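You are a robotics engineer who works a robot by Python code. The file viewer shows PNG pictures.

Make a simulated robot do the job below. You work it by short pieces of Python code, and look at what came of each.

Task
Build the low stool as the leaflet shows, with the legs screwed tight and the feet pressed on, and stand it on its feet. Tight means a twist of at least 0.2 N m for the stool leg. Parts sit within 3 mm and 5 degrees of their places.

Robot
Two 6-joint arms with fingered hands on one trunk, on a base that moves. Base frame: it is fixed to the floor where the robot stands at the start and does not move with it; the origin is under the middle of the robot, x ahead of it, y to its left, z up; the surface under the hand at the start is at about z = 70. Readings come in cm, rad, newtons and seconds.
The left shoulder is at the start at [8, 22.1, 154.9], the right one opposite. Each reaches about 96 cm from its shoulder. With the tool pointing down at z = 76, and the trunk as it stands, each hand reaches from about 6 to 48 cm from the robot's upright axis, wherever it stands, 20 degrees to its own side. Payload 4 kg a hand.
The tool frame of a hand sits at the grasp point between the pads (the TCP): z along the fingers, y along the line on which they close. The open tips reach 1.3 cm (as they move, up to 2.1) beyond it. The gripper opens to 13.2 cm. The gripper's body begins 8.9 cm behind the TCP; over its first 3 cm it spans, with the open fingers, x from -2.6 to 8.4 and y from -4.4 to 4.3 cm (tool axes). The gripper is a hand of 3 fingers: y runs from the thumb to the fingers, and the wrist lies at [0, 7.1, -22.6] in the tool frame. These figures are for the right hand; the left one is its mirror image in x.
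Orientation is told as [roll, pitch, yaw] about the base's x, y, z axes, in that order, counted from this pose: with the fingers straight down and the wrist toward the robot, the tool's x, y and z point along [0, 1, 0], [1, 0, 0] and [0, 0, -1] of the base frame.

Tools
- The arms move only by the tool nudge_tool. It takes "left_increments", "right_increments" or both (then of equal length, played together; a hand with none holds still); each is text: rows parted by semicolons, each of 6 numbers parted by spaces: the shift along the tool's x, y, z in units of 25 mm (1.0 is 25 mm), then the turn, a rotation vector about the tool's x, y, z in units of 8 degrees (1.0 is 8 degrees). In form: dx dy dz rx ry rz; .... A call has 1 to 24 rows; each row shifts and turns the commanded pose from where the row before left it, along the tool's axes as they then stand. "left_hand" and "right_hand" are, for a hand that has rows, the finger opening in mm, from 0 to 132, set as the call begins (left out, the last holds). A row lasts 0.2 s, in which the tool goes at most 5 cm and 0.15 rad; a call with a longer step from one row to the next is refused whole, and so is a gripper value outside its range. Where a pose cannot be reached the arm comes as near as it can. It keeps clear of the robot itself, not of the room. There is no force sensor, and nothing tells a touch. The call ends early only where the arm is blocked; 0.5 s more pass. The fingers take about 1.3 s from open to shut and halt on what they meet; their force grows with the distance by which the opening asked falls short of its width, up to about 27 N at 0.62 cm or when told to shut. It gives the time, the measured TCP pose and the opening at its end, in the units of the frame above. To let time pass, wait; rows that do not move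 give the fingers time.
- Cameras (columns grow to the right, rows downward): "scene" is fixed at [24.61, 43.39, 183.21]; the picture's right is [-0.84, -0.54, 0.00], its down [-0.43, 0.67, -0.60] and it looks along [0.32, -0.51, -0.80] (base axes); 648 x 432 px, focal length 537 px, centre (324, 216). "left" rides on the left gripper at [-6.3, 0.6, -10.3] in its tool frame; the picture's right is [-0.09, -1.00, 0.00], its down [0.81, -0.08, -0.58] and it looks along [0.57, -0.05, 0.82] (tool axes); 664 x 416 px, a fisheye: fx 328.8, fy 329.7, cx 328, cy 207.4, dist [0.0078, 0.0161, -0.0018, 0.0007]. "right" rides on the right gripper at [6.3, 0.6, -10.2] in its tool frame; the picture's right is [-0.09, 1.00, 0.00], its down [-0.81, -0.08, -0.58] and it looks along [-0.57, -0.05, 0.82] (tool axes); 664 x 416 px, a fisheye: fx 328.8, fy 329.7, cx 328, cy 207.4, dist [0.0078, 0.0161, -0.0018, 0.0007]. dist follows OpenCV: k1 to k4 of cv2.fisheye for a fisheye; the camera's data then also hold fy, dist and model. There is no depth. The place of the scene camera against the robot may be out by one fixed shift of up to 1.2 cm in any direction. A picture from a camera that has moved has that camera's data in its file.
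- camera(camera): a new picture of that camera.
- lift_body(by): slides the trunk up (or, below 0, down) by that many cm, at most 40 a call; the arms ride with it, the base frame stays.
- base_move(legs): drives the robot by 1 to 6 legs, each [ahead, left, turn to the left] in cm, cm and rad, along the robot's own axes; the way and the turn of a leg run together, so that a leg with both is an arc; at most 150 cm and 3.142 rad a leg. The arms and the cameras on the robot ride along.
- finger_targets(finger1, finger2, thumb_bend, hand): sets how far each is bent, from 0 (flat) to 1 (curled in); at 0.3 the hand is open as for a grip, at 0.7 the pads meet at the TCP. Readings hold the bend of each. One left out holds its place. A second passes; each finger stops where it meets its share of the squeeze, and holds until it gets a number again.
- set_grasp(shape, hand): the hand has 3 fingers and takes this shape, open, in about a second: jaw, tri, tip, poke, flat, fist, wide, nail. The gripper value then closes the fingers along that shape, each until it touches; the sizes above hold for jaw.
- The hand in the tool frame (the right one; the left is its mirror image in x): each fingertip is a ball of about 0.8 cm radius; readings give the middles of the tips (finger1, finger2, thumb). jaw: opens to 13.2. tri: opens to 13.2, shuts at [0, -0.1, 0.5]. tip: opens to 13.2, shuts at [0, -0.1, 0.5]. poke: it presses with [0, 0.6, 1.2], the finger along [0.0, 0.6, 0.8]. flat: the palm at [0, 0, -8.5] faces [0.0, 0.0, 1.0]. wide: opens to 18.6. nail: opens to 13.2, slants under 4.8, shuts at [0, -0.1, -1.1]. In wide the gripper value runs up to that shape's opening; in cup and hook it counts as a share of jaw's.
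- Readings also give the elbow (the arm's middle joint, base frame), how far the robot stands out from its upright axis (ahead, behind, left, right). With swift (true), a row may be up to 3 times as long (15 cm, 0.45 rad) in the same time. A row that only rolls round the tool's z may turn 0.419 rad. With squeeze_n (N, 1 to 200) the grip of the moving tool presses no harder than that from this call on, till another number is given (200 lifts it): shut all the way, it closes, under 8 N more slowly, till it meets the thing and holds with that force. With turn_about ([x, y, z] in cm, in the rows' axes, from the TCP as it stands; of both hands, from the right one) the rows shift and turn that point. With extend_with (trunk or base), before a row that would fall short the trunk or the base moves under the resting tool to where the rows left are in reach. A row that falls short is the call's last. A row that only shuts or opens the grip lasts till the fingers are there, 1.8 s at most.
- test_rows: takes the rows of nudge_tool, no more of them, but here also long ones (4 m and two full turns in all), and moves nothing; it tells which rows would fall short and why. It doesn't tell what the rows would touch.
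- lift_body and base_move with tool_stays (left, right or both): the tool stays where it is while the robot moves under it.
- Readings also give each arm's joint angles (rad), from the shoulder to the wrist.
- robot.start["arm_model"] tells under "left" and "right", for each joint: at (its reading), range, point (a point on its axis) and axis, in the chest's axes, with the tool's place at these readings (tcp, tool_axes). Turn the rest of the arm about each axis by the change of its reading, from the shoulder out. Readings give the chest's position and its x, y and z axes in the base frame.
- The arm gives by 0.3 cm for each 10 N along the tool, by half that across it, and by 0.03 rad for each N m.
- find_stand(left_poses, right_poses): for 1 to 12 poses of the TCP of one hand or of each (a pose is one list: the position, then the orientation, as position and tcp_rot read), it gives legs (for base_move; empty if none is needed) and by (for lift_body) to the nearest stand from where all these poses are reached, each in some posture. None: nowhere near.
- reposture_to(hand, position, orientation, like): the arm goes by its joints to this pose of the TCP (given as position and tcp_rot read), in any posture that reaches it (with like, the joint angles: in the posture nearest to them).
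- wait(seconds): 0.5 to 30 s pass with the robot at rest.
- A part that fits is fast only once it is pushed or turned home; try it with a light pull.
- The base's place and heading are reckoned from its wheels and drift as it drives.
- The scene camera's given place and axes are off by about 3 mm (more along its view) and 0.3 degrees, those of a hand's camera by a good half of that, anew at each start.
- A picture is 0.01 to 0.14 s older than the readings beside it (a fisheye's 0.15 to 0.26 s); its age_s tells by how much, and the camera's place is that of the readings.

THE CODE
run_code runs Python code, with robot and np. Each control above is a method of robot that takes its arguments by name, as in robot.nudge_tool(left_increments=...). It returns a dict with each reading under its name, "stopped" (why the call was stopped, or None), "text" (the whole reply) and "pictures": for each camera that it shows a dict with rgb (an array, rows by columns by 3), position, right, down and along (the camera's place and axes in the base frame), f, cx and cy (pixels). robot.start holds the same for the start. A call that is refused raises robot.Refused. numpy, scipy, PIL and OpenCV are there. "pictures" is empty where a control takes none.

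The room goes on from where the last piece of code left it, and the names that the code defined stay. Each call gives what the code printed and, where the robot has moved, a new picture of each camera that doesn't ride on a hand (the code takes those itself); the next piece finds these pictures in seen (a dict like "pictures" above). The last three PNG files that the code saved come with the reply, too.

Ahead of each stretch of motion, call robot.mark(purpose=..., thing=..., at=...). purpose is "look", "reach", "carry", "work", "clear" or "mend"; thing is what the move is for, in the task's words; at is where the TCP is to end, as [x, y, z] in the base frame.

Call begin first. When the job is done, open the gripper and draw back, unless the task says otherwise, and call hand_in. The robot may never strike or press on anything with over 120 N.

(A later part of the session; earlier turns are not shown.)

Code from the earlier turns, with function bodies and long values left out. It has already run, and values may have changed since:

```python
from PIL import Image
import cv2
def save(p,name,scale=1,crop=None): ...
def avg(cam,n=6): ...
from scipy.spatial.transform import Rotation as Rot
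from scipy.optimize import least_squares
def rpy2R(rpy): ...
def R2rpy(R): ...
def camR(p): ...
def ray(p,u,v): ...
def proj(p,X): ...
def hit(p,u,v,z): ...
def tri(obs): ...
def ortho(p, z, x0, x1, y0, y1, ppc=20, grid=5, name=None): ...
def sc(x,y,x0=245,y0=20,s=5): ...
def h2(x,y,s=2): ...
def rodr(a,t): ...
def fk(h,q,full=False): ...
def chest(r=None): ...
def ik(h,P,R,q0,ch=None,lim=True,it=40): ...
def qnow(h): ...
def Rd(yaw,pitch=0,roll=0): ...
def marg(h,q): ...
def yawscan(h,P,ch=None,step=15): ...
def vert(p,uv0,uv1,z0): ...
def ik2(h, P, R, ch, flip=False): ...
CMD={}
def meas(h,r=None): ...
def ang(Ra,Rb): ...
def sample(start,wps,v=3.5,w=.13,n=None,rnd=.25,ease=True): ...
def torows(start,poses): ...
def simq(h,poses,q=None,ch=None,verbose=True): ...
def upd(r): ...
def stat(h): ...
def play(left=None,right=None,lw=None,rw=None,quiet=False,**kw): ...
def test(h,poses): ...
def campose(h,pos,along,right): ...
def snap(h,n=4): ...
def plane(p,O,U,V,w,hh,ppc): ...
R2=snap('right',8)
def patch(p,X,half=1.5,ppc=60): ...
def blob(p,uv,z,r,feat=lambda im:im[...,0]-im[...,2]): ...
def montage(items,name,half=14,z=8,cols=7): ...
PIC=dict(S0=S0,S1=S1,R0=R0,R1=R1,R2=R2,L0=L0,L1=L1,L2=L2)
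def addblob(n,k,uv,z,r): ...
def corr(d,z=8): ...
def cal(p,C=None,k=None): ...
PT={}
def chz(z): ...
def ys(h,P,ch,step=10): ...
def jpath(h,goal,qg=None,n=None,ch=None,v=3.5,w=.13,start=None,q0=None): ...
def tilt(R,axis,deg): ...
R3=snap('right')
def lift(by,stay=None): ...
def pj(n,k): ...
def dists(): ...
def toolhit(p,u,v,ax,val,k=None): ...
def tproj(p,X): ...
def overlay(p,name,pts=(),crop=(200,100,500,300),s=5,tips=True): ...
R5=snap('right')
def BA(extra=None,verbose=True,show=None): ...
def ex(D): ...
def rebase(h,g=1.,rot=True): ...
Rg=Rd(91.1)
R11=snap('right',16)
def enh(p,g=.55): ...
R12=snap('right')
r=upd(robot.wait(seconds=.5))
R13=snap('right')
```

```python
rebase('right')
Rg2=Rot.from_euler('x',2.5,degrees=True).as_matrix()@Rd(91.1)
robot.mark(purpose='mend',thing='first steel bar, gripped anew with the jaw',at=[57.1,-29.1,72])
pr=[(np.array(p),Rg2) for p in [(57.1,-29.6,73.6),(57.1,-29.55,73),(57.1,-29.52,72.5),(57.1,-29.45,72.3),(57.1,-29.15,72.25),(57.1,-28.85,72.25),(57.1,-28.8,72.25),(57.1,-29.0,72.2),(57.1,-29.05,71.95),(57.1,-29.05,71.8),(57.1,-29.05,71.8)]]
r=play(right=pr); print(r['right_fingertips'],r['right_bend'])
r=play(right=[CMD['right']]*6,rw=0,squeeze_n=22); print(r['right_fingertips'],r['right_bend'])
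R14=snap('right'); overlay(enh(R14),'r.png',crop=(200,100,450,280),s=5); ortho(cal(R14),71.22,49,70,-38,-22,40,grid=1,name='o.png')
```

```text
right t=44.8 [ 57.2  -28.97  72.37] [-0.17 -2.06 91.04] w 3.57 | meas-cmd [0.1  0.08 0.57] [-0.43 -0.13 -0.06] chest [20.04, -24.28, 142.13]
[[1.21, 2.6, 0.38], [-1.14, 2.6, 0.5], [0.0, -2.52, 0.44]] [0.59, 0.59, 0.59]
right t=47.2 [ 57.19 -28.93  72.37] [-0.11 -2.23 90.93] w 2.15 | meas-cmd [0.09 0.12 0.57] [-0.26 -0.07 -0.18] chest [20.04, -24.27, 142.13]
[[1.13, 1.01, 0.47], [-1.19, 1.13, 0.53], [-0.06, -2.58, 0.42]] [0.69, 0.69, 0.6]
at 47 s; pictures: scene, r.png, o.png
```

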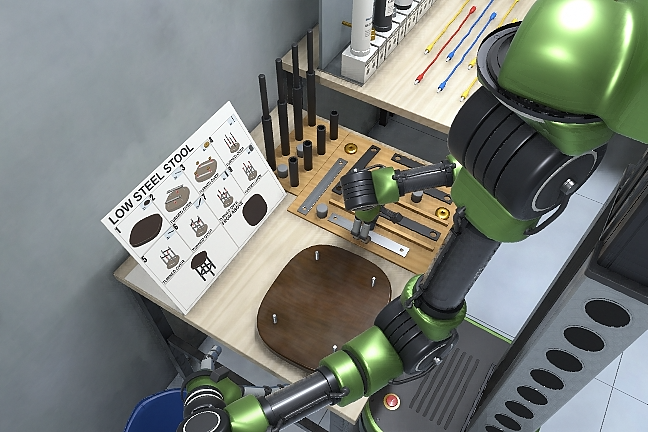

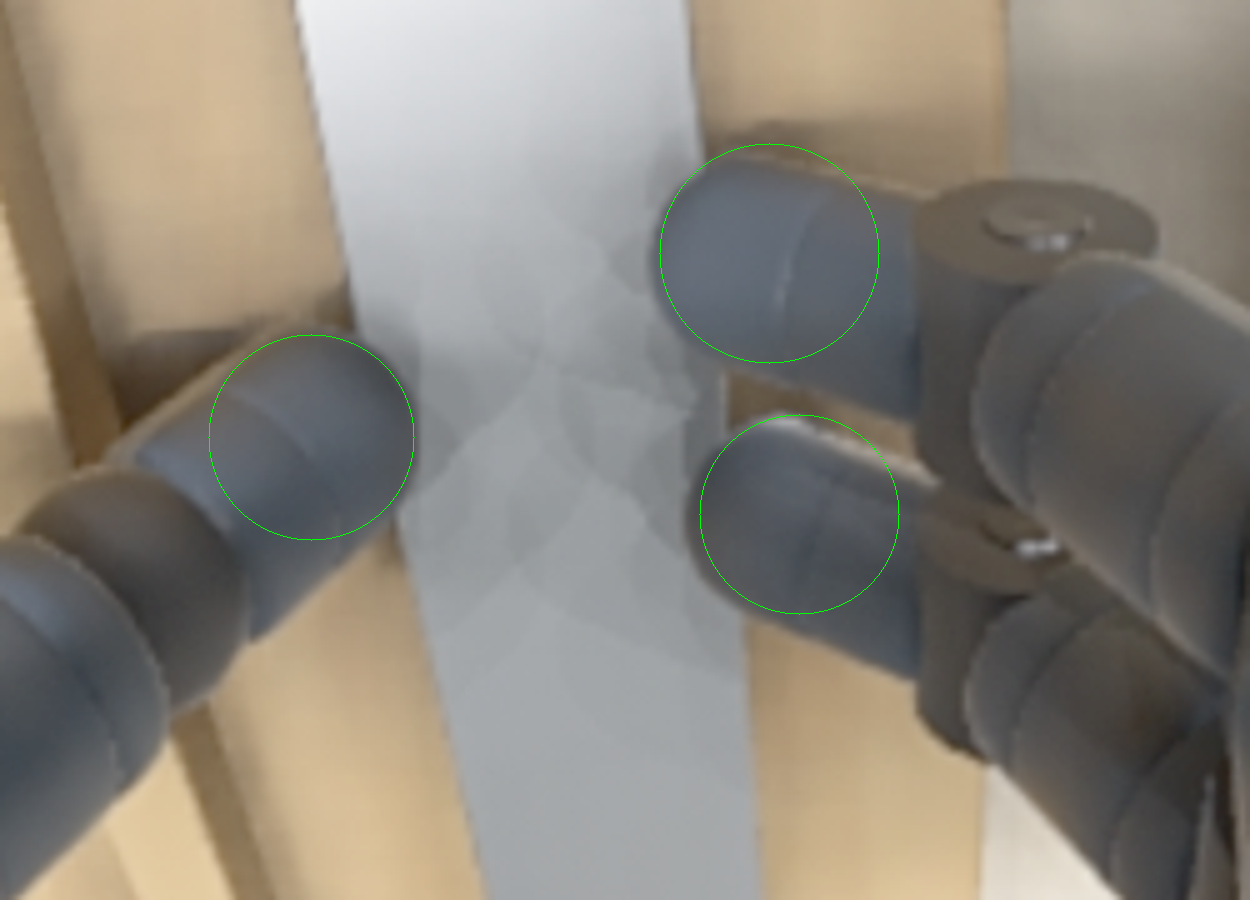

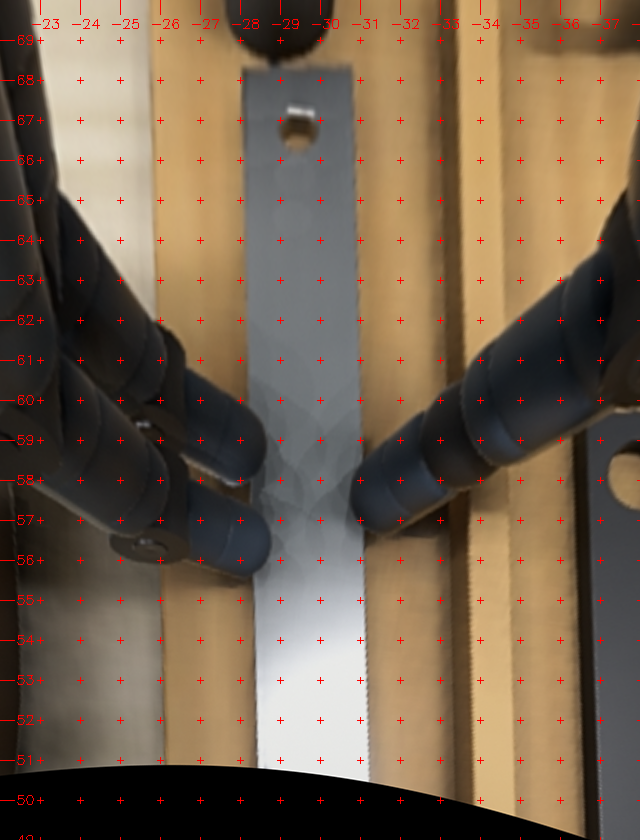

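```python
ortho(cal(R2,k='R2'),70.8,36,56,-45,-20,40,grid=1,name='o2.png')
e=[hit(cal(R2,k='R2'),*h2(u,v),70.8) for u,v in ((50,131),(350,3))]; print(e)
pr=sample(CMD['right'],[((57.1,-29.05,72.15),Rg2)],n=1)
pr+=sample(pr[-1],[((42,-29.35,72.15),Rg2)],v=1.3)
q,e_,m=simq('right',pr+sample(pr[-1],[((37.6,-29.7,71.5),Rd(91.1)),((37.6,-29.7,76),Rd(91.1))])); test('right',pr)
if m>0.01:
    robot.mark(purpose='mend',thing='first steel bar, slid over the tray edge',at=[42,-29.35,72.3])
    r=play(right=pr+[pr[-1]]); print(r['right_fingertips'],r['right_bend'])
    R15=snap('right'); save(R15,'r.png',2); ortho(cal(R15),71.22,34,56,-38,-22,40,grid=1,name='o.png')
```

```text
[array([ 40.53, -59.89,  70.8 ]), array([ 40.1, -40.9,  70.8])]
right 18 rows; err 0.01 margin (-0.108, 'row', 17, 'joint', 4) max dq 0.10 q [-1.18 -0.32  1.8  -0.3  -2.11 -0.49]
every row is in reach
right fingertips at the last pose, as now bent (base frame): [[40.9, -28.2, 71.9], [43.3, -28.0, 71.8], [42.1, -31.7, 71.7]]
at 47 s; pictures: scene, o2.png
```

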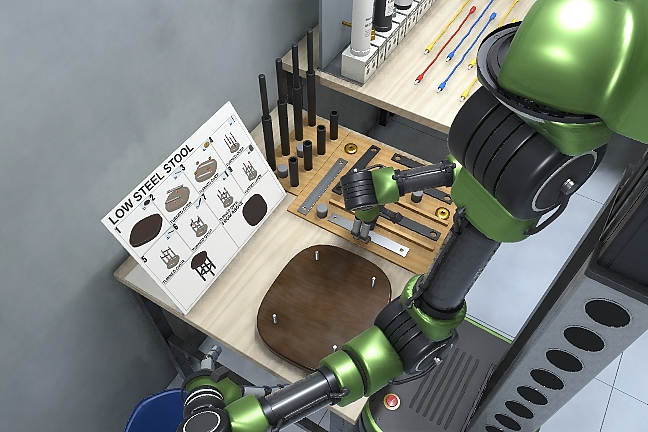

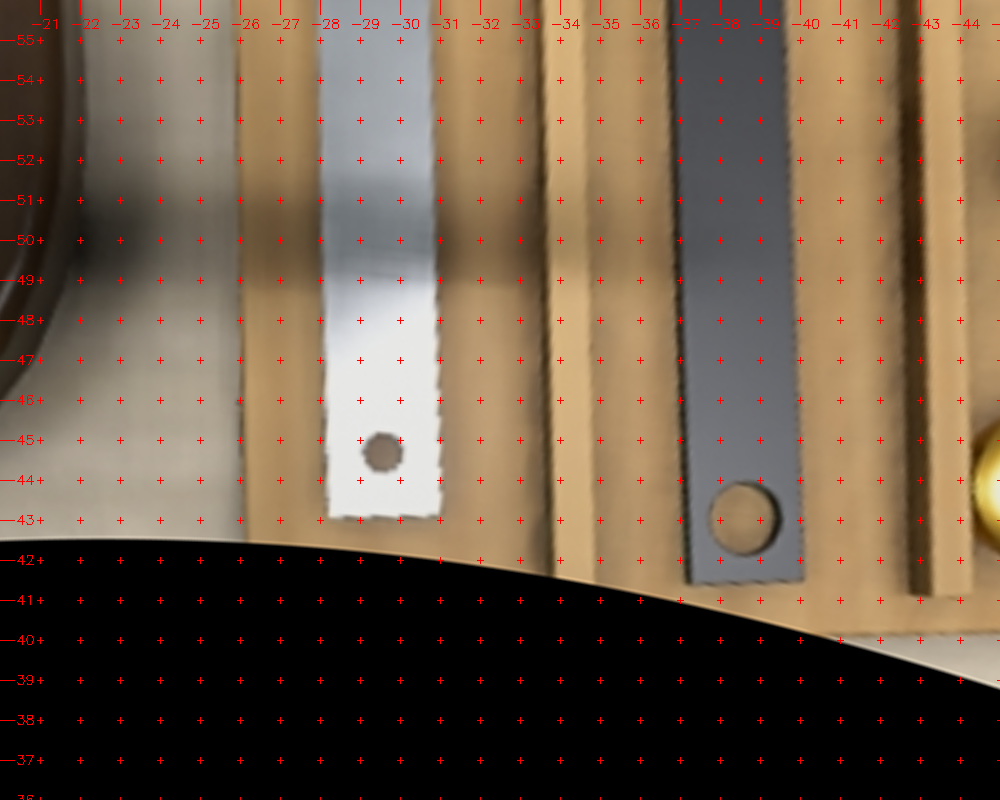

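```python
for zt in (142.1,146,148):
  for yaw in (91,100,105,110):
    print(zt,yaw,[marg('right',ik2('right',(37.7,-30,z),Rd(yaw),chz(zt))[0]).min().round(2) for z in (71.5,74,78)])
for P in [(47.95,-10.5,73.5),(47.95,-10.5,78)]:
    for zt in (142.1,146,148): print(P,zt,ik2('right',P,Rd(183.5),chz(zt)))
```

```text
142.1 91 [np.float64(0.02), np.float64(-0.05), np.float64(-0.16)]
142.1 100 [np.float64(0.06), np.float64(-0.01), np.float64(-0.11)]
142.1 105 [np.float64(0.08), np.float64(0.02), np.float64(-0.08)]
142.1 110 [np.float64(0.11), np.float64(0.05), np.float64(-0.05)]
146 91 [np.float64(0.13), np.float64(0.06), np.float64(-0.05)]
146 100 [np.float64(0.16), np.float64(0.1), np.float64(-0.01)]
146 105 [np.float64(0.19), np.float64(0.12), np.float64(0.02)]
146 110 [np.float64(0.21), np.float64(0.15), np.float64(0.05)]
148 91 [np.float64(0.19), np.float64(0.11), np.float64(0.0)]
148 100 [np.float64(0.22), np.float64(0.15), np.float64(0.04)]
148 105 [np.float64(0.24), np.float64(0.17), np.float64(0.07)]
148 110 [np.float64(0.27), np.float64(0.2), np.float64(0.1)]
(47.95, -10.5, 73.5) 142.1 (array([-1.21,  0.02,  1.41, -0.68, -1.19, -1.81]), np.float64(0.0005624019421721658))
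(47.95, -10.5, 73.5) 146 (array([-1.21,  0.05,  1.25, -0.72, -1.1 , -1.72]), np.float64(0.0017142100832922224))
(47.95, -10.5, 73.5) 148 (array([-1.21,  0.08,  1.15, -0.74, -1.05, -1.67]), np.float64(0.0034300205900309132))
(47.95, -10.5, 78) 142.1 (array([-1.21, -0.01,  1.57, -0.65, -1.3 , -1.9 ]), np.float64(0.00025421756228989503))
(47.95, -10.5, 78) 146 (array([-1.21,  0.01,  1.43, -0.68, -1.21, -1.82]), np.float64(0.00048716343077234156))
(47.95, -10.5, 78) 148 (array([-1.21,  0.03,  1.35, -0.69, -1.16, -1.78]), np.float64(0.0008000168940098398))
at 47 s; pictures: none, as the robot has not moved
```

```python
def lean(R,deg): return tilt(R,[1,0,0],-deg)   # + : thumb lower
print(np.degrees(R2rpy(lean(Rd(91.1),2.5))),np.degrees(R2rpy(Rg2)))
pr=sample(CMD['right'],[((57.1,-29.05,72.15),Rg2)],n=1)
pr+=sample(pr[-1],[((51,-29.1,72.15),Rg2),((41.7,-29.2,72.15),lean(Rd(106),2.5))],v=1.3)
q,e_,m=simq('right',pr)
robot.mark(purpose='mend',thing='first steel bar, slid over the tray edge',at=[41.7,-29.2,72.3])
r=play(right=pr+[pr[-1]]); print(r['right_fingertips'],r['right_bend'])
R15=snap('right'); save(R15,'r.png',2); ortho(cal(R15),71.22,34,56,-38,-20,40,grid=1,name='o.png')
```

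```text
[ 0.  -2.5 91.1] [-0.05 -2.5  91.1 ]
right 15 rows; err 0.01 margin (0.154, 'row', 7, 'joint', 4) max dq 0.04 q [-1.08 -0.28  1.67 -0.46 -1.85 -0.8 ]
right t=50.7 [ 41.79 -28.94  72.46] [ -0.17  -2.75 105.6 ] w 1.79 | meas-cmd [0.09 0.26 0.31] [ 0.29 -0.1  -0.41] chest [20.07, -24.3, 142.12]
[[1.22, 0.82, 0.38], [-1.22, 0.86, 0.44], [0.01, -2.08, 0.18]] [0.7, 0.7, 0.61]
at 51 s; pictures: scene, r.png, o.png
```

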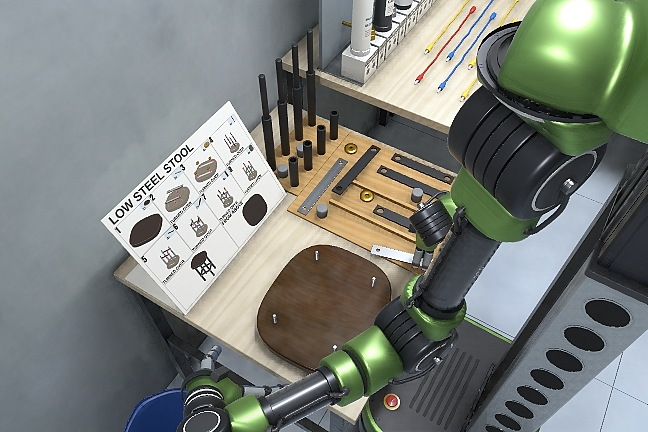

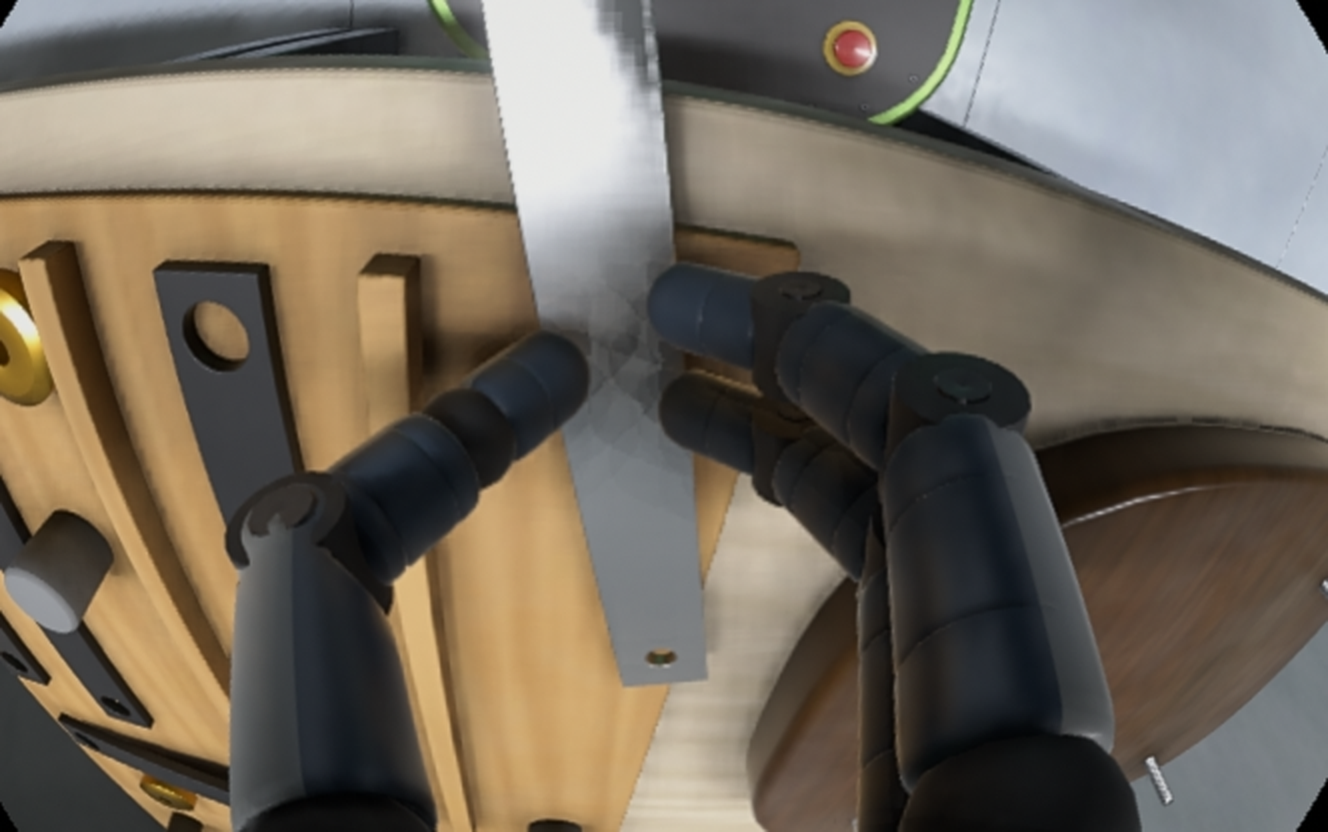

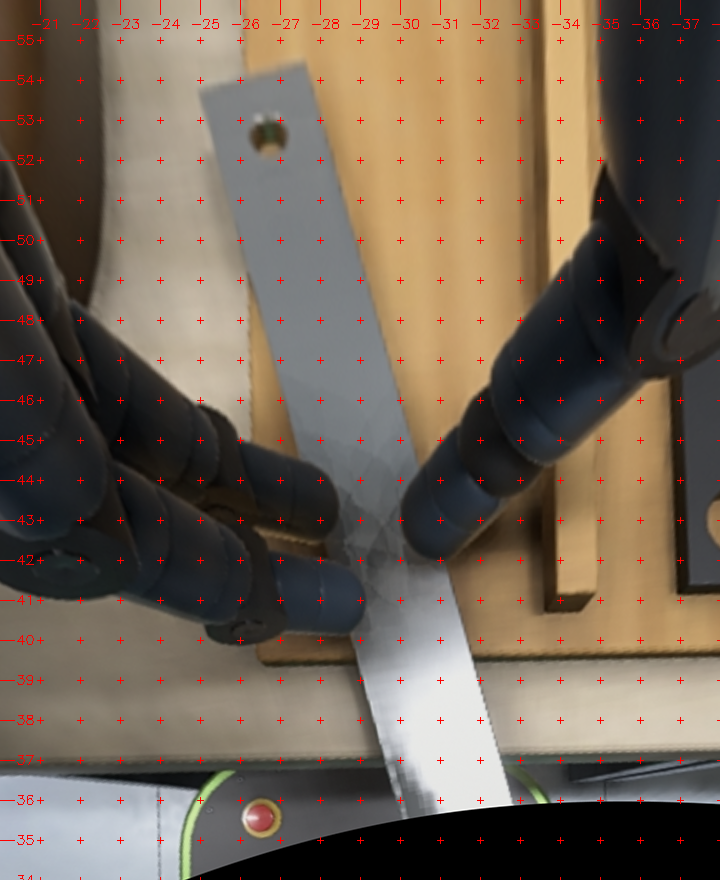

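```python
d=np.array([np.cos(np.radians(16)),np.sin(np.radians(16)),0]); Rb=lean(Rd(106.3),2.5)
P=CMD['right'][0]+[0,0,-.08]
r=play(right=[(P,Rb)]+sample((P,Rb),[(P-2.0*d,Rb)],n=4),quiet=True)
P=CMD['right'][0]; C=np.array([38.0,-30.95,73.0]); Rb=Rd(106.3)
pr=[(P+[0,0,.5],lean(Rb,2)),(P+[0,0,.9],lean(Rb,1))]+sample((P+[0,0,.9],lean(Rb,1)),[(C,Rb)],n=4)+[(C,Rb)]*2
simq('right',pr); r=play(right=pr,rw=40); print(r['right_fingertips'])
R16=snap('right'); ortho(cal(R16),71.22,30,56,-38,-20,40,grid=1,name='o.png')
```

```text
right 8 rows; err 0.01 margin (0.067, 'row', 7, 'joint', 4) max dq 0.03 q [-1.21 -0.35  1.73 -0.43 -1.94 -0.69]
right t=53.8 [ 37.97 -30.76  73.13] [ -0.11  -0.06 106.23] w 4.01 | meas-cmd [-0.03  0.19  0.13] [ 0.09 -0.09 -0.07] chest [20.04, -24.31, 142.12]
[[1.25, 2.79, 0.53], [-1.16, 2.79, 0.46], [0.07, -2.92, 0.41]]
at 54 s; pictures: scene, o.png
```

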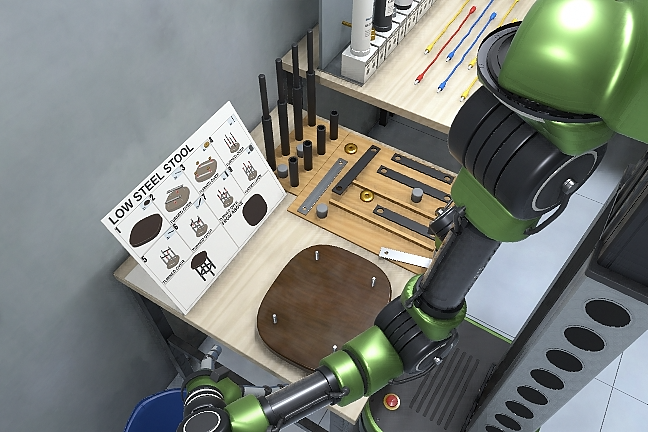

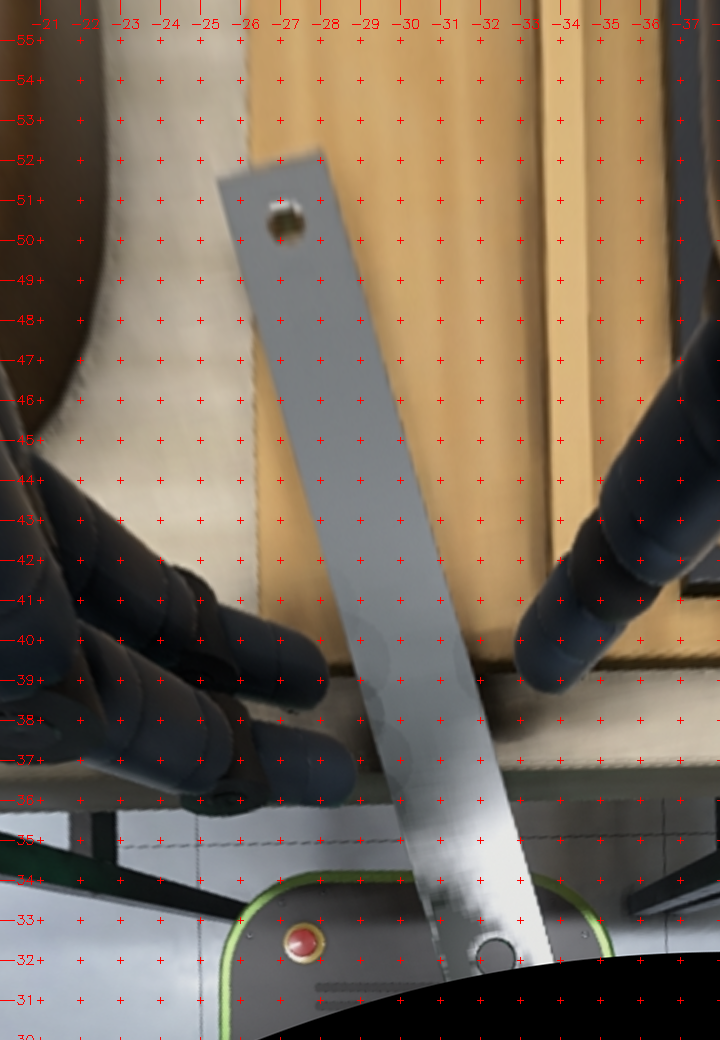

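```python
rebase('right')
C=np.array([37.75,-30.72,71.45]); Rb=Rd(105.9)
robot.mark(purpose='reach',thing='first steel bar',at=C.tolist())
r=play(right=sample(CMD['right'],[(C+[0,0,.9],Rb),(C,Rb)],v=.6),quiet=True); stat('right')
r=play(right=[(C,Rb)]*6,rw=0,squeeze_n=27); print(r['right_fingertips'],r['right_bend'])
R17=snap('right'); overlay(enh(R17),'r.png',crop=(200,0,450,360),s=3); ortho(cal(R17),71.22,30,56,-38,-20,40,grid=1,name='o.png')
```

```text
right t=55.3 [ 37.7  -30.69  71.47] [ -0.06  -0.06 105.71] w 3.99 | meas-cmd [-0.05  0.03  0.02] [ 0.07 -0.04 -0.19] chest [20.04, -24.32, 142.13]
right t=56.7 [ 37.7  -30.65  71.44] [ -0.    -0.17 105.88] w 2.5 | meas-cmd [-0.05  0.07 -0.01] [ 0.17  0.05 -0.02] chest [20.04, -24.3, 142.12]
[[1.15, 2.0, 0.5], [-1.19, 1.94, 0.56], [0.06, -1.84, 0.25]] [0.63, 0.63, 0.63]
at 57 s; pictures: scene, r.png, o.png
```

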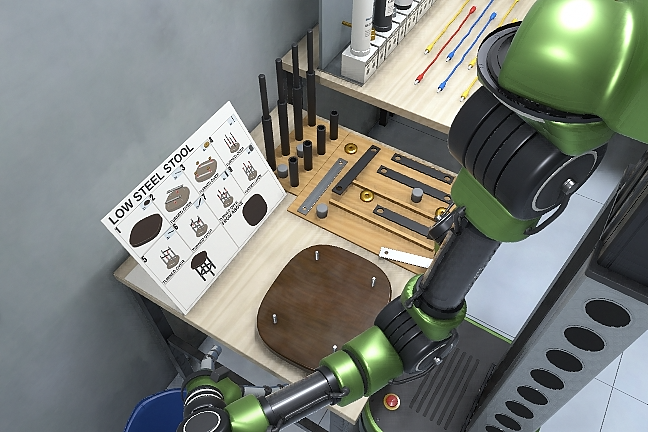

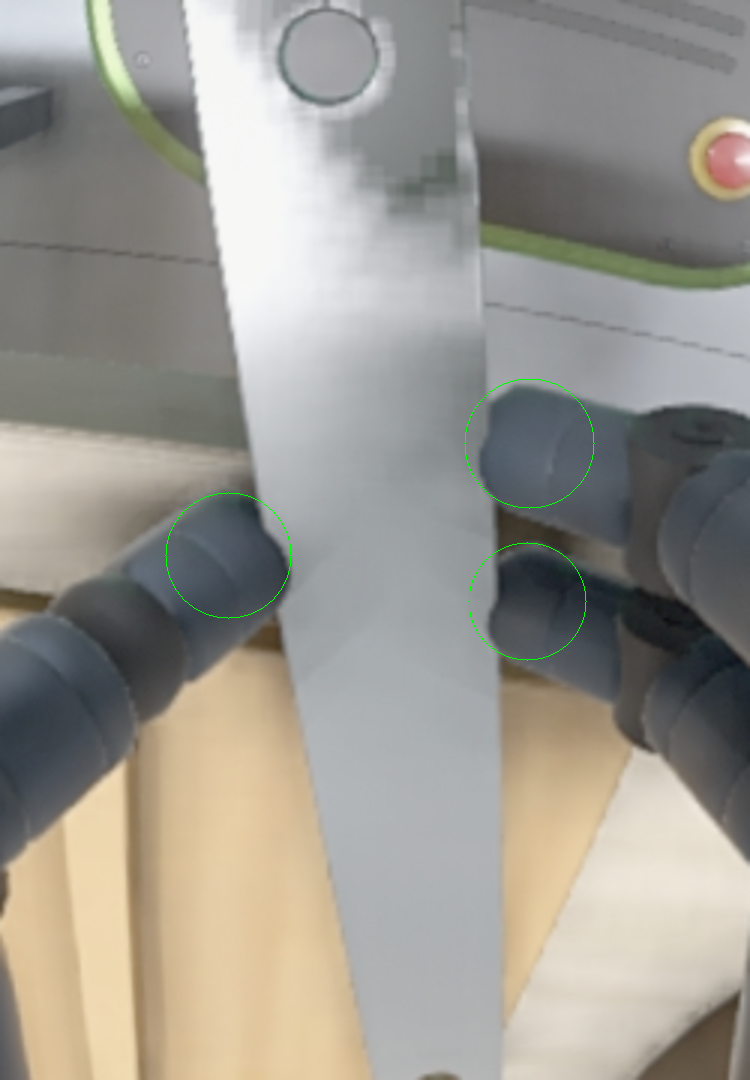

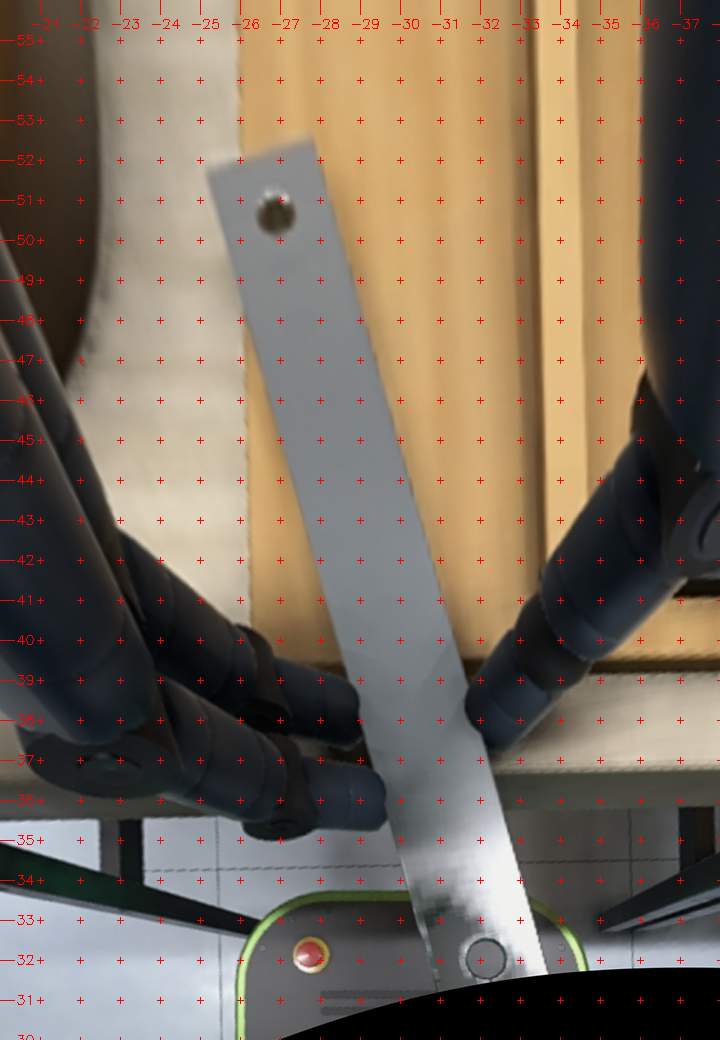

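```python
PIC['R17']=R17
robot.mark(purpose='carry',thing='first steel bar',at=[39,-30.5,74.2])
pr=sample(CMD['right'],[(C+[0,0,1.2],Rb),((39,-30.5,74.2),Rd(112))],v=.8); simq('right',pr)
r=play(right=pr+[pr[-1]]); print(r['right_fingertips'],r['right_bend'])
R18=snap('right')
def toolview(p,zt,x0=-16,x1=8,y0=-4,y1=4,ppc=50,marks=(),tiltx=0):
    # picture of the tool-frame plane z=zt+tiltx*x ; image right = tool -x, image down = tool +y
    xs=x1-(np.arange(int((x1-x0)*ppc))+.5)/ppc; ys=y0+(np.arange(int((y1-y0)*ppc))+.5)/ppc
    X=np.stack([xs[None]+0*ys[:,None],ys[:,None]+0*xs[None],zt+tiltx*xs[None]+0*ys[:,None]],-1); uv=tproj(p,X).astype(np.float32)
    im=cv2.remap(p['rgb'],uv[...,0],uv[...,1],cv2.INTER_CUBIC)
    for x in range(int(np.ceil(x0)),int(x1)+1):
        for y in range(int(np.ceil(y0)),int(y1)+1): cv2.drawMarker(im,(int((x1-x)*ppc),int((y-y0)*ppc)),(255,0,0),0,5,1)
        cv2.putText(im,str(x),(int((x1-x)*ppc)-8,12),0,.4,(255,0,0),1)
    return im
save(np.vstack([toolview(R17,.22,ppc=60),toolview(R18,.22,ppc=60)]),'r.png')
```

```text
right 6 rows; err 0.01 margin (0.07, 'row', 2, 'joint', 4) max dq 0.05 q [-1.2  -0.35  1.77 -0.49 -1.93 -0.81]
right t=58.3 [ 39.06 -30.63  74.09] [  0.11   0.11 111.84] w 2.46 | meas-cmd [ 0.06 -0.13 -0.11] [-0.15  0.06 -0.16] chest [20.06, -24.32, 142.12]
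[[1.15, 2.0, 0.5], [-1.19, 1.94, 0.56], [0.06, -1.84, 0.25]] [0.63, 0.63, 0.63]
at 58 s; pictures: scene, r.png
```

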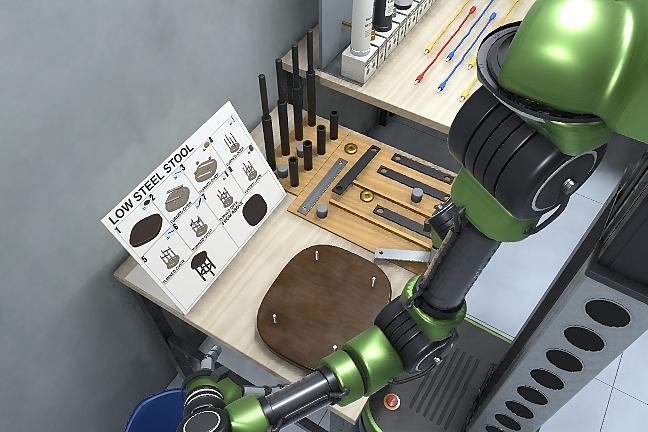

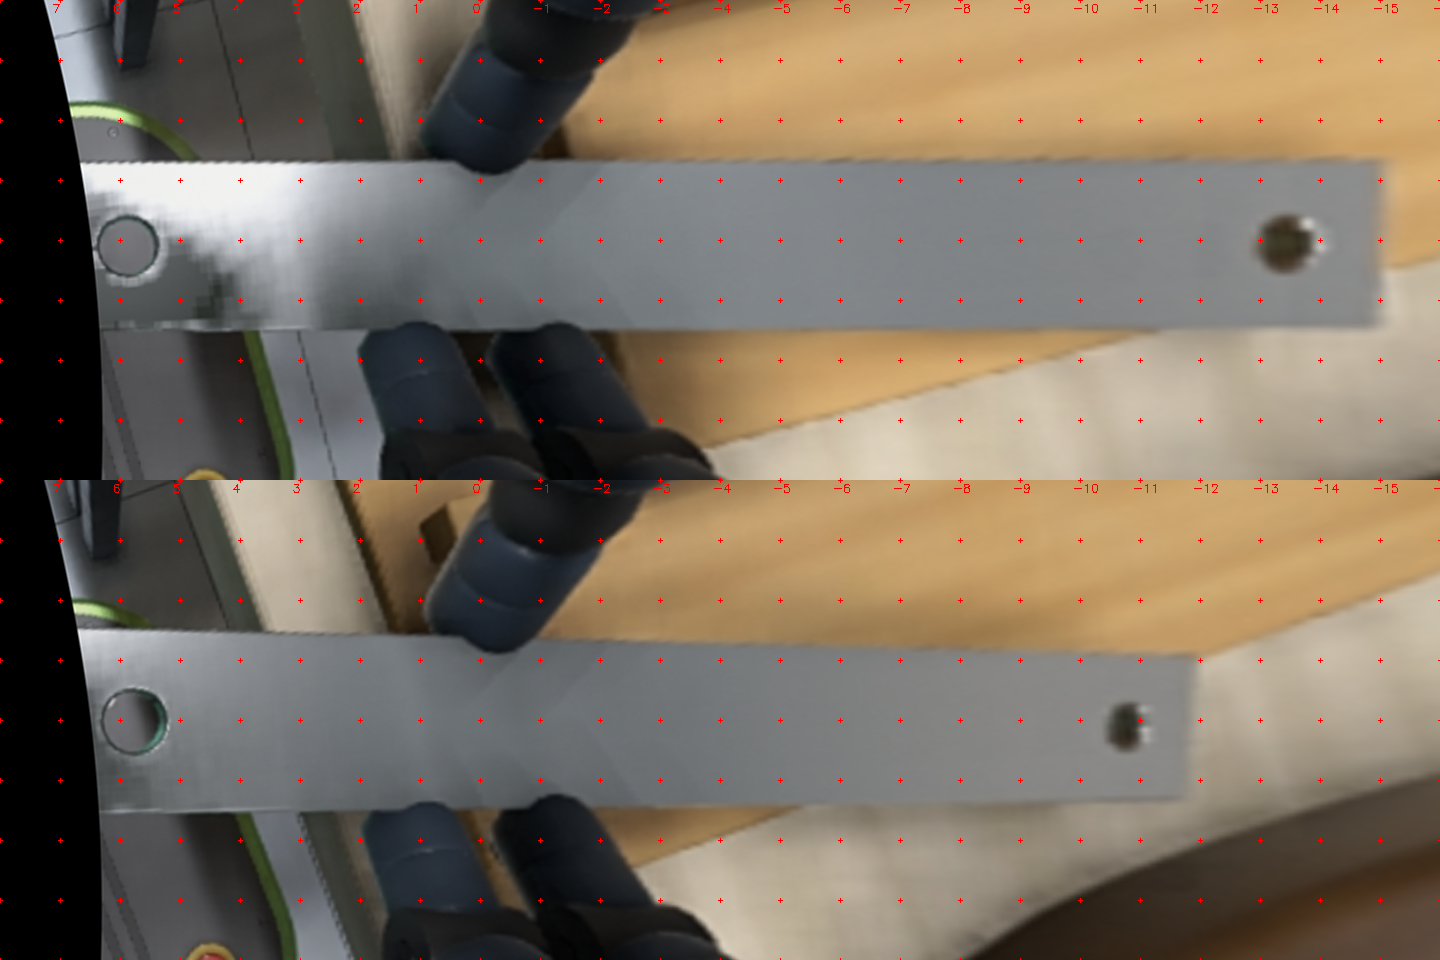

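```python
r=upd(robot.wait(seconds=1)); print(r['right_fingertips'],r['right_width'])
R19=snap('right')
save(np.vstack([toolview(R18,.22,ppc=60),toolview(R19,.22,ppc=60)]),'r.png')
```

```text
[[1.15, 2.0, 0.5], [-1.19, 1.94, 0.56], [0.06, -1.84, 0.25]] 2.46
at 59 s; pictures: scene, r.png
```

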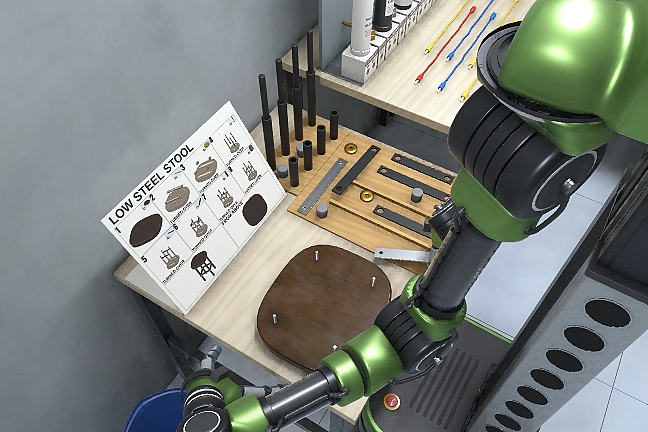

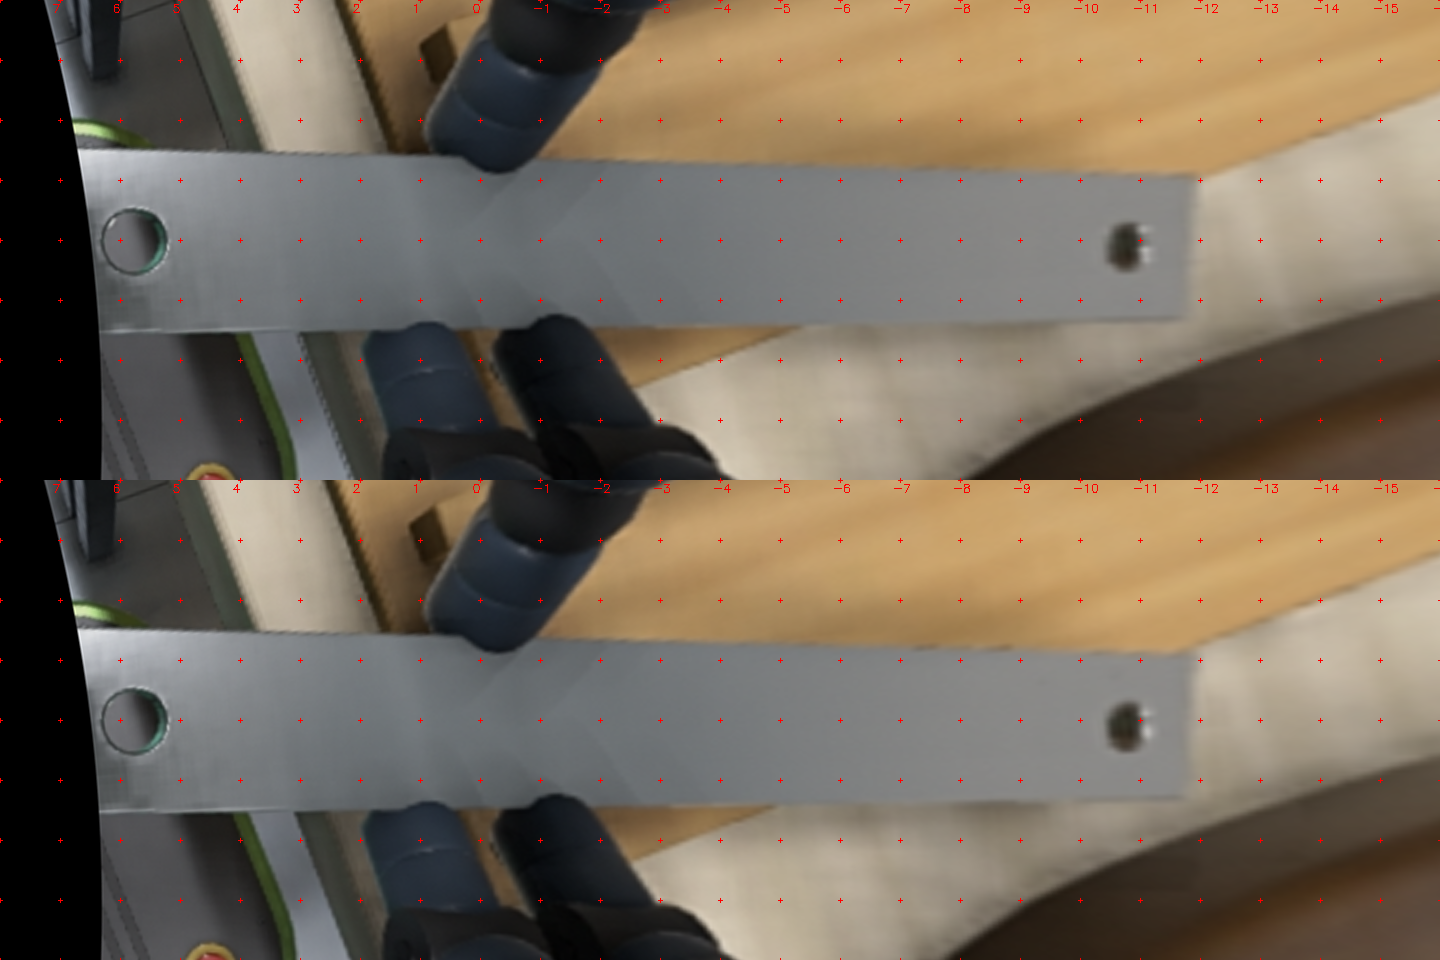

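```python
def findedges(p,uv,nrm,rng=3.,pol=None,step=.25):
    img=p['_f'] if '_f' in p else None
    if img is None: img=p['_f']=cv2.GaussianBlur(p['rgb'].astype(np.float32),(0,0),.6)
    t=np.arange(-rng-1,rng+1.001,step); X=(uv[:,None]+t[None,:,None]*nrm[:,None]).astype(np.float32)
    V=cv2.remap(img,X[...,0],X[...,1],cv2.INTER_CUBIC); k=int(round(.5/step))
    D=V[:,2*k:]-V[:,:-2*k]; tt=t[k:-k]
    G=np.linalg.norm(D,axis=-1) if pol is None else np.maximum(D@np.array(pol,float),0)
    i=np.argmax(G[:,1:-1],1)+1; ar=np.arange(len(uv)); a,b,c=G[ar,i-1],G[ar,i],G[ar,i+1]
    off=tt[i]+step*np.clip(.5*(a-c)/np.minimum(a-2*b+c,-1e-6),-1,1)
    ok=(np.abs(off)<rng)&(uv[:,0]>3)&(uv[:,0]<img.shape[1]-4)&(uv[:,1]>3)&(uv[:,1]<img.shape[0]-4)
    return off,b*ok
def edgefit(views,model,x0,sig,rngs=(4,2.5,1.5),thr=5,verbose=True):
    """views: list of (pic, project(X), tag); model(x,tag)->(pts,tangents)"""
    x=np.array(x0,float); x0=x.copy(); sig=np.array(sig,float)
    for rng in rngs:
        data=[]
        for p,pr_,tag in views:
            m=model(x,tag); X,T=m[:2]; uv=pr_(X); t=pr_(X+.01*T)-uv; n=np.c_[t[:,1],-t[:,0]]; n/=np.linalg.norm(n,axis=1)[:,None]
            off,g=findedges(p,uv,n,rng,m[2] if len(m)>2 else None); ok=g>thr; data.append((pr_,tag,ok,(uv+off[:,None]*n)[ok],n[ok],np.minimum(g[ok]/15,1)))
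        def f(x):
            r=np.concatenate([((pr_(model(x,tag)[0])[ok]-u)*n).sum(1)*w for pr_,tag,ok,u,n,w in data])/.5
            return np.r_[r/(1+r**2/2)**.4,(x-x0)/sig]
        s=least_squares(f,x,x_scale=sig); x=s.x
    res=[((pr_(model(x,tag)[0])[ok]-u)*n).sum(1) for pr_,tag,ok,u,n,w in data]
    if verbose: print('edgefit n',[len(r) for r in res],'med|r|',[float(np.median(np.abs(r)).round(2)) for r in res if len(r)])
    edgefit.last=[(views[i][0],d[3],d[0](model(x,d[1])[0])) for i,d in enumerate(data)]
    return x
def showfit(name,i=0,crop=None,s=4,g=.7):
    p,u,m=edgefit.last[i]
    if crop is None:
        lo=np.maximum(m.min(0)-15,0).astype(int);hi=np.minimum(m.max(0)+15,p['rgb'].shape[1::-1]).astype(int); crop=(lo[0],lo[1],hi[0],hi[1])
    im=np.array(Image.fromarray(enh(p,g)['rgb']).crop(crop).resize(((crop[2]-crop[0])*s,(crop[3]-crop[1])*s),Image.BICUBIC)); o=np.array(crop[:2])
    f=lambda u:tuple(int(round(x)) for x in (np.array(u)+.5-o)*s-.5)
    for q in u: cv2.circle(im,f(q),1,(0,255,0),-1)
    for q in m: cv2.circle(im,f(q),1,(255,0,0),-1)
    if name: save(im,name)
    return im
def circ(c,r,a0=0,a1=360,n=24):
    a=np.radians(np.linspace(a0,a1,n,endpoint=(a1-a0)<360)); return np.array(c)+r*np.c_[np.cos(a),np.sin(a),0*a],np.c_[-np.sin(a),np.cos(a),0*a]
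def seg(a,b,n):
    a=np.array(a,float);b=np.array(b,float); return a+np.linspace(0,1,n)[:,None]*(b-a),np.tile((b-a)/np.linalg.norm(b-a),(n,1))
def cat(*L): return np.vstack([l[0] for l in L]),np.vstack([l[1] for l in L])
def xf(x,m): R=Rot.from_rotvec(x[3:6]).as_matrix(); return m[0]@R.T+x[:3],m[1]@R.T
# bar frame: origin at middle of top face, x along, z down (as tool)
def barmodel(x,tag):
    w=x[6];e=x[7];r=x[8]
    return xf(x,cat(seg((9.6,-w,0),(5.2,-w,0),10),seg((9.6,w,0),(6.2,w,0),8),seg((1.5,-w,0),(-10.8,-w,0),24),seg((.5,w,0),(-10.8,w,0),24),seg((-e,-1.1,0),(-e,1.1,0),8),circ((9.51,0,0),r),circ((-9.51,0,0),r,-100,100,12)))
xb0=edgefit([(R17,lambda X:tproj(R17,X),0)],barmodel,[-3.7,.08,.22,0,0,0,1.4,11.1,.5],[.3,.3,.05,.01,.01,.02,.05,.1,.05]); print(xb0[:3],np.degrees(xb0[3:6]),xb0[6:].round(3))
xb=edgefit([(R19,lambda X:tproj(R19,X),0)],barmodel,[-3.7,.06,.65,0,.117,0,*xb0[6:]],[.3,.3,.3,.03,.05,.02,.003,.01,.01]); print(xb[:3],np.degrees(xb[3:6]),xb[6:].round(3))
showfit('r.png',s=3)
```

```text
edgefit n [108] med|r| [0.23]
[-3.64  0.09  0.17] [ 0.1  -0.87  0.06] [ 1.41 10.96  0.53]
edgefit n [107] med|r| [0.2]
[-3.64  0.05  0.5 ] [1.32 6.78 0.08] [ 1.41 10.96  0.52]
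at 59 s; pictures: r.png
```

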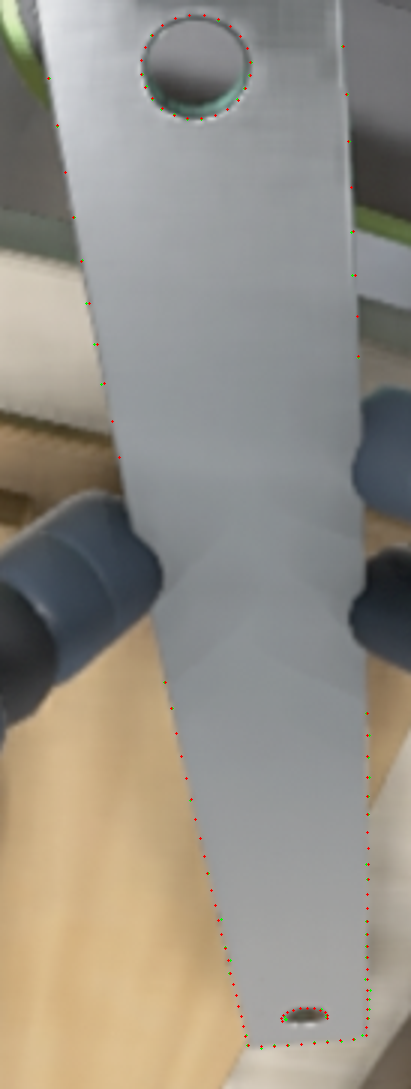

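```python
def Tm(p,R): T=np.eye(4);T[:3,:3]=R;T[:3,3]=p; return T
def Tx(x): return Tm(x[:3],Rot.from_rotvec(x[3:6]).as_matrix())
def pr_(T): return T[:3,3].copy(),T[:3,:3].copy()
def barframe(a,b,z):   # a: stud under the near (+x) hole
    ex_=np.r_[(a-b)[:2],0];ex_/=np.linalg.norm(ex_);ez=np.array([0,0,-1.]); return Tm(np.r_[((a+b)/2)[:2],z],np.c_[ex_,np.cross(ez,ex_),ez])
xb[3]=np.radians(.8)
G=pr_(barframe(PT['s1'],PT['s3'],76.9)@np.linalg.inv(Tx(xb))); print(G[0],np.degrees(R2rpy(G[1])))
W1=(np.array([43.5,-28.5,79.3]),tilt(Rd(127),[0,1,0],-4)); W2=(G[0]+[0,-2,2.3],G[1])
pr=sample(CMD['right'],[W1,W2,G],v=2.5,w=.12); q,e_,m=simq('right',pr)
Tb=Tx(xb)
print(np.array([np.r_[(Tm(*p)@Tb@[-11,0,.4,1])[:3],(Tm(*p)@Tb@[11,0,.4,1])[:3],p[0]] for p in pr]))
if m>.01:
    robot.mark(purpose='carry',thing='first steel bar onto the near studs',at=G[0].tolist())
    r=play(right=pr+[G]*3)
    R20=snap('right',8); L6=snap('left',8); save(R20,'r.png',2); save(L6,'l.png',6,(210,50,330,190))
```

```text
[ 48.03 -10.62  76.96] [  -6.78   -0.79 -176.36]
right 14 rows; err 0.00 margin (0.092, 'row', 0, 'joint', 4) max dq 0.11 q [-1.17 -0.06  1.6  -0.6  -1.17 -1.85]
[[ 52.98 -24.1   73.04  33.06 -33.14  75.38  39.76 -30.16  75.06]
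 [ 53.95 -22.26  75.1   34.86 -33.05  76.93  41.28 -29.49  76.78]
 [ 54.59 -20.22  76.82  36.57 -32.75  78.2   42.62 -28.61  78.2 ]
 [ 54.7  -17.76  77.86  38.03 -32.07  78.93  43.63 -27.33  79.04]
 [ 54.25 -14.92  78.23  39.26 -30.99  79.13  44.31 -25.67  79.29]
 [ 53.48 -12.    78.3   40.43 -29.69  79.09  44.83 -23.82  79.29]
 [ 52.6   -9.24  78.38  41.66 -28.31  79.05  45.36 -21.98  79.28]
 [ 51.62  -6.65  78.46  42.93 -26.85  79.    45.88 -20.14  79.28]
 [ 50.56  -4.23  78.54  44.24 -25.3   78.95  46.41 -18.29  79.28]
 [ 49.45  -2.    78.62  45.58 -23.66  78.9   46.93 -16.45  79.27]
 [ 48.31   0.04  78.71  46.94 -21.92  78.85  47.46 -14.61  79.27]
 [ 47.29   1.86  78.56  48.14 -20.12  78.59  47.92 -12.8   79.04]
 [ 47.06   3.47  77.13  48.41 -18.49  77.13  48.03 -11.17  77.59]
 [ 47.06   4.02  76.5   48.41 -17.94  76.5   48.03 -10.62  76.96]]
right t=62.8 [ 47.85 -10.54  76.76] [  -6.53   -0.92 -176.36] w 2.46 | meas-cmd [-0.18  0.08 -0.2 ] [-0.26  0.11  0.01] chest [20.09, -24.24, 142.12]
at 63 s; pictures: scene, r.png, l.png
```

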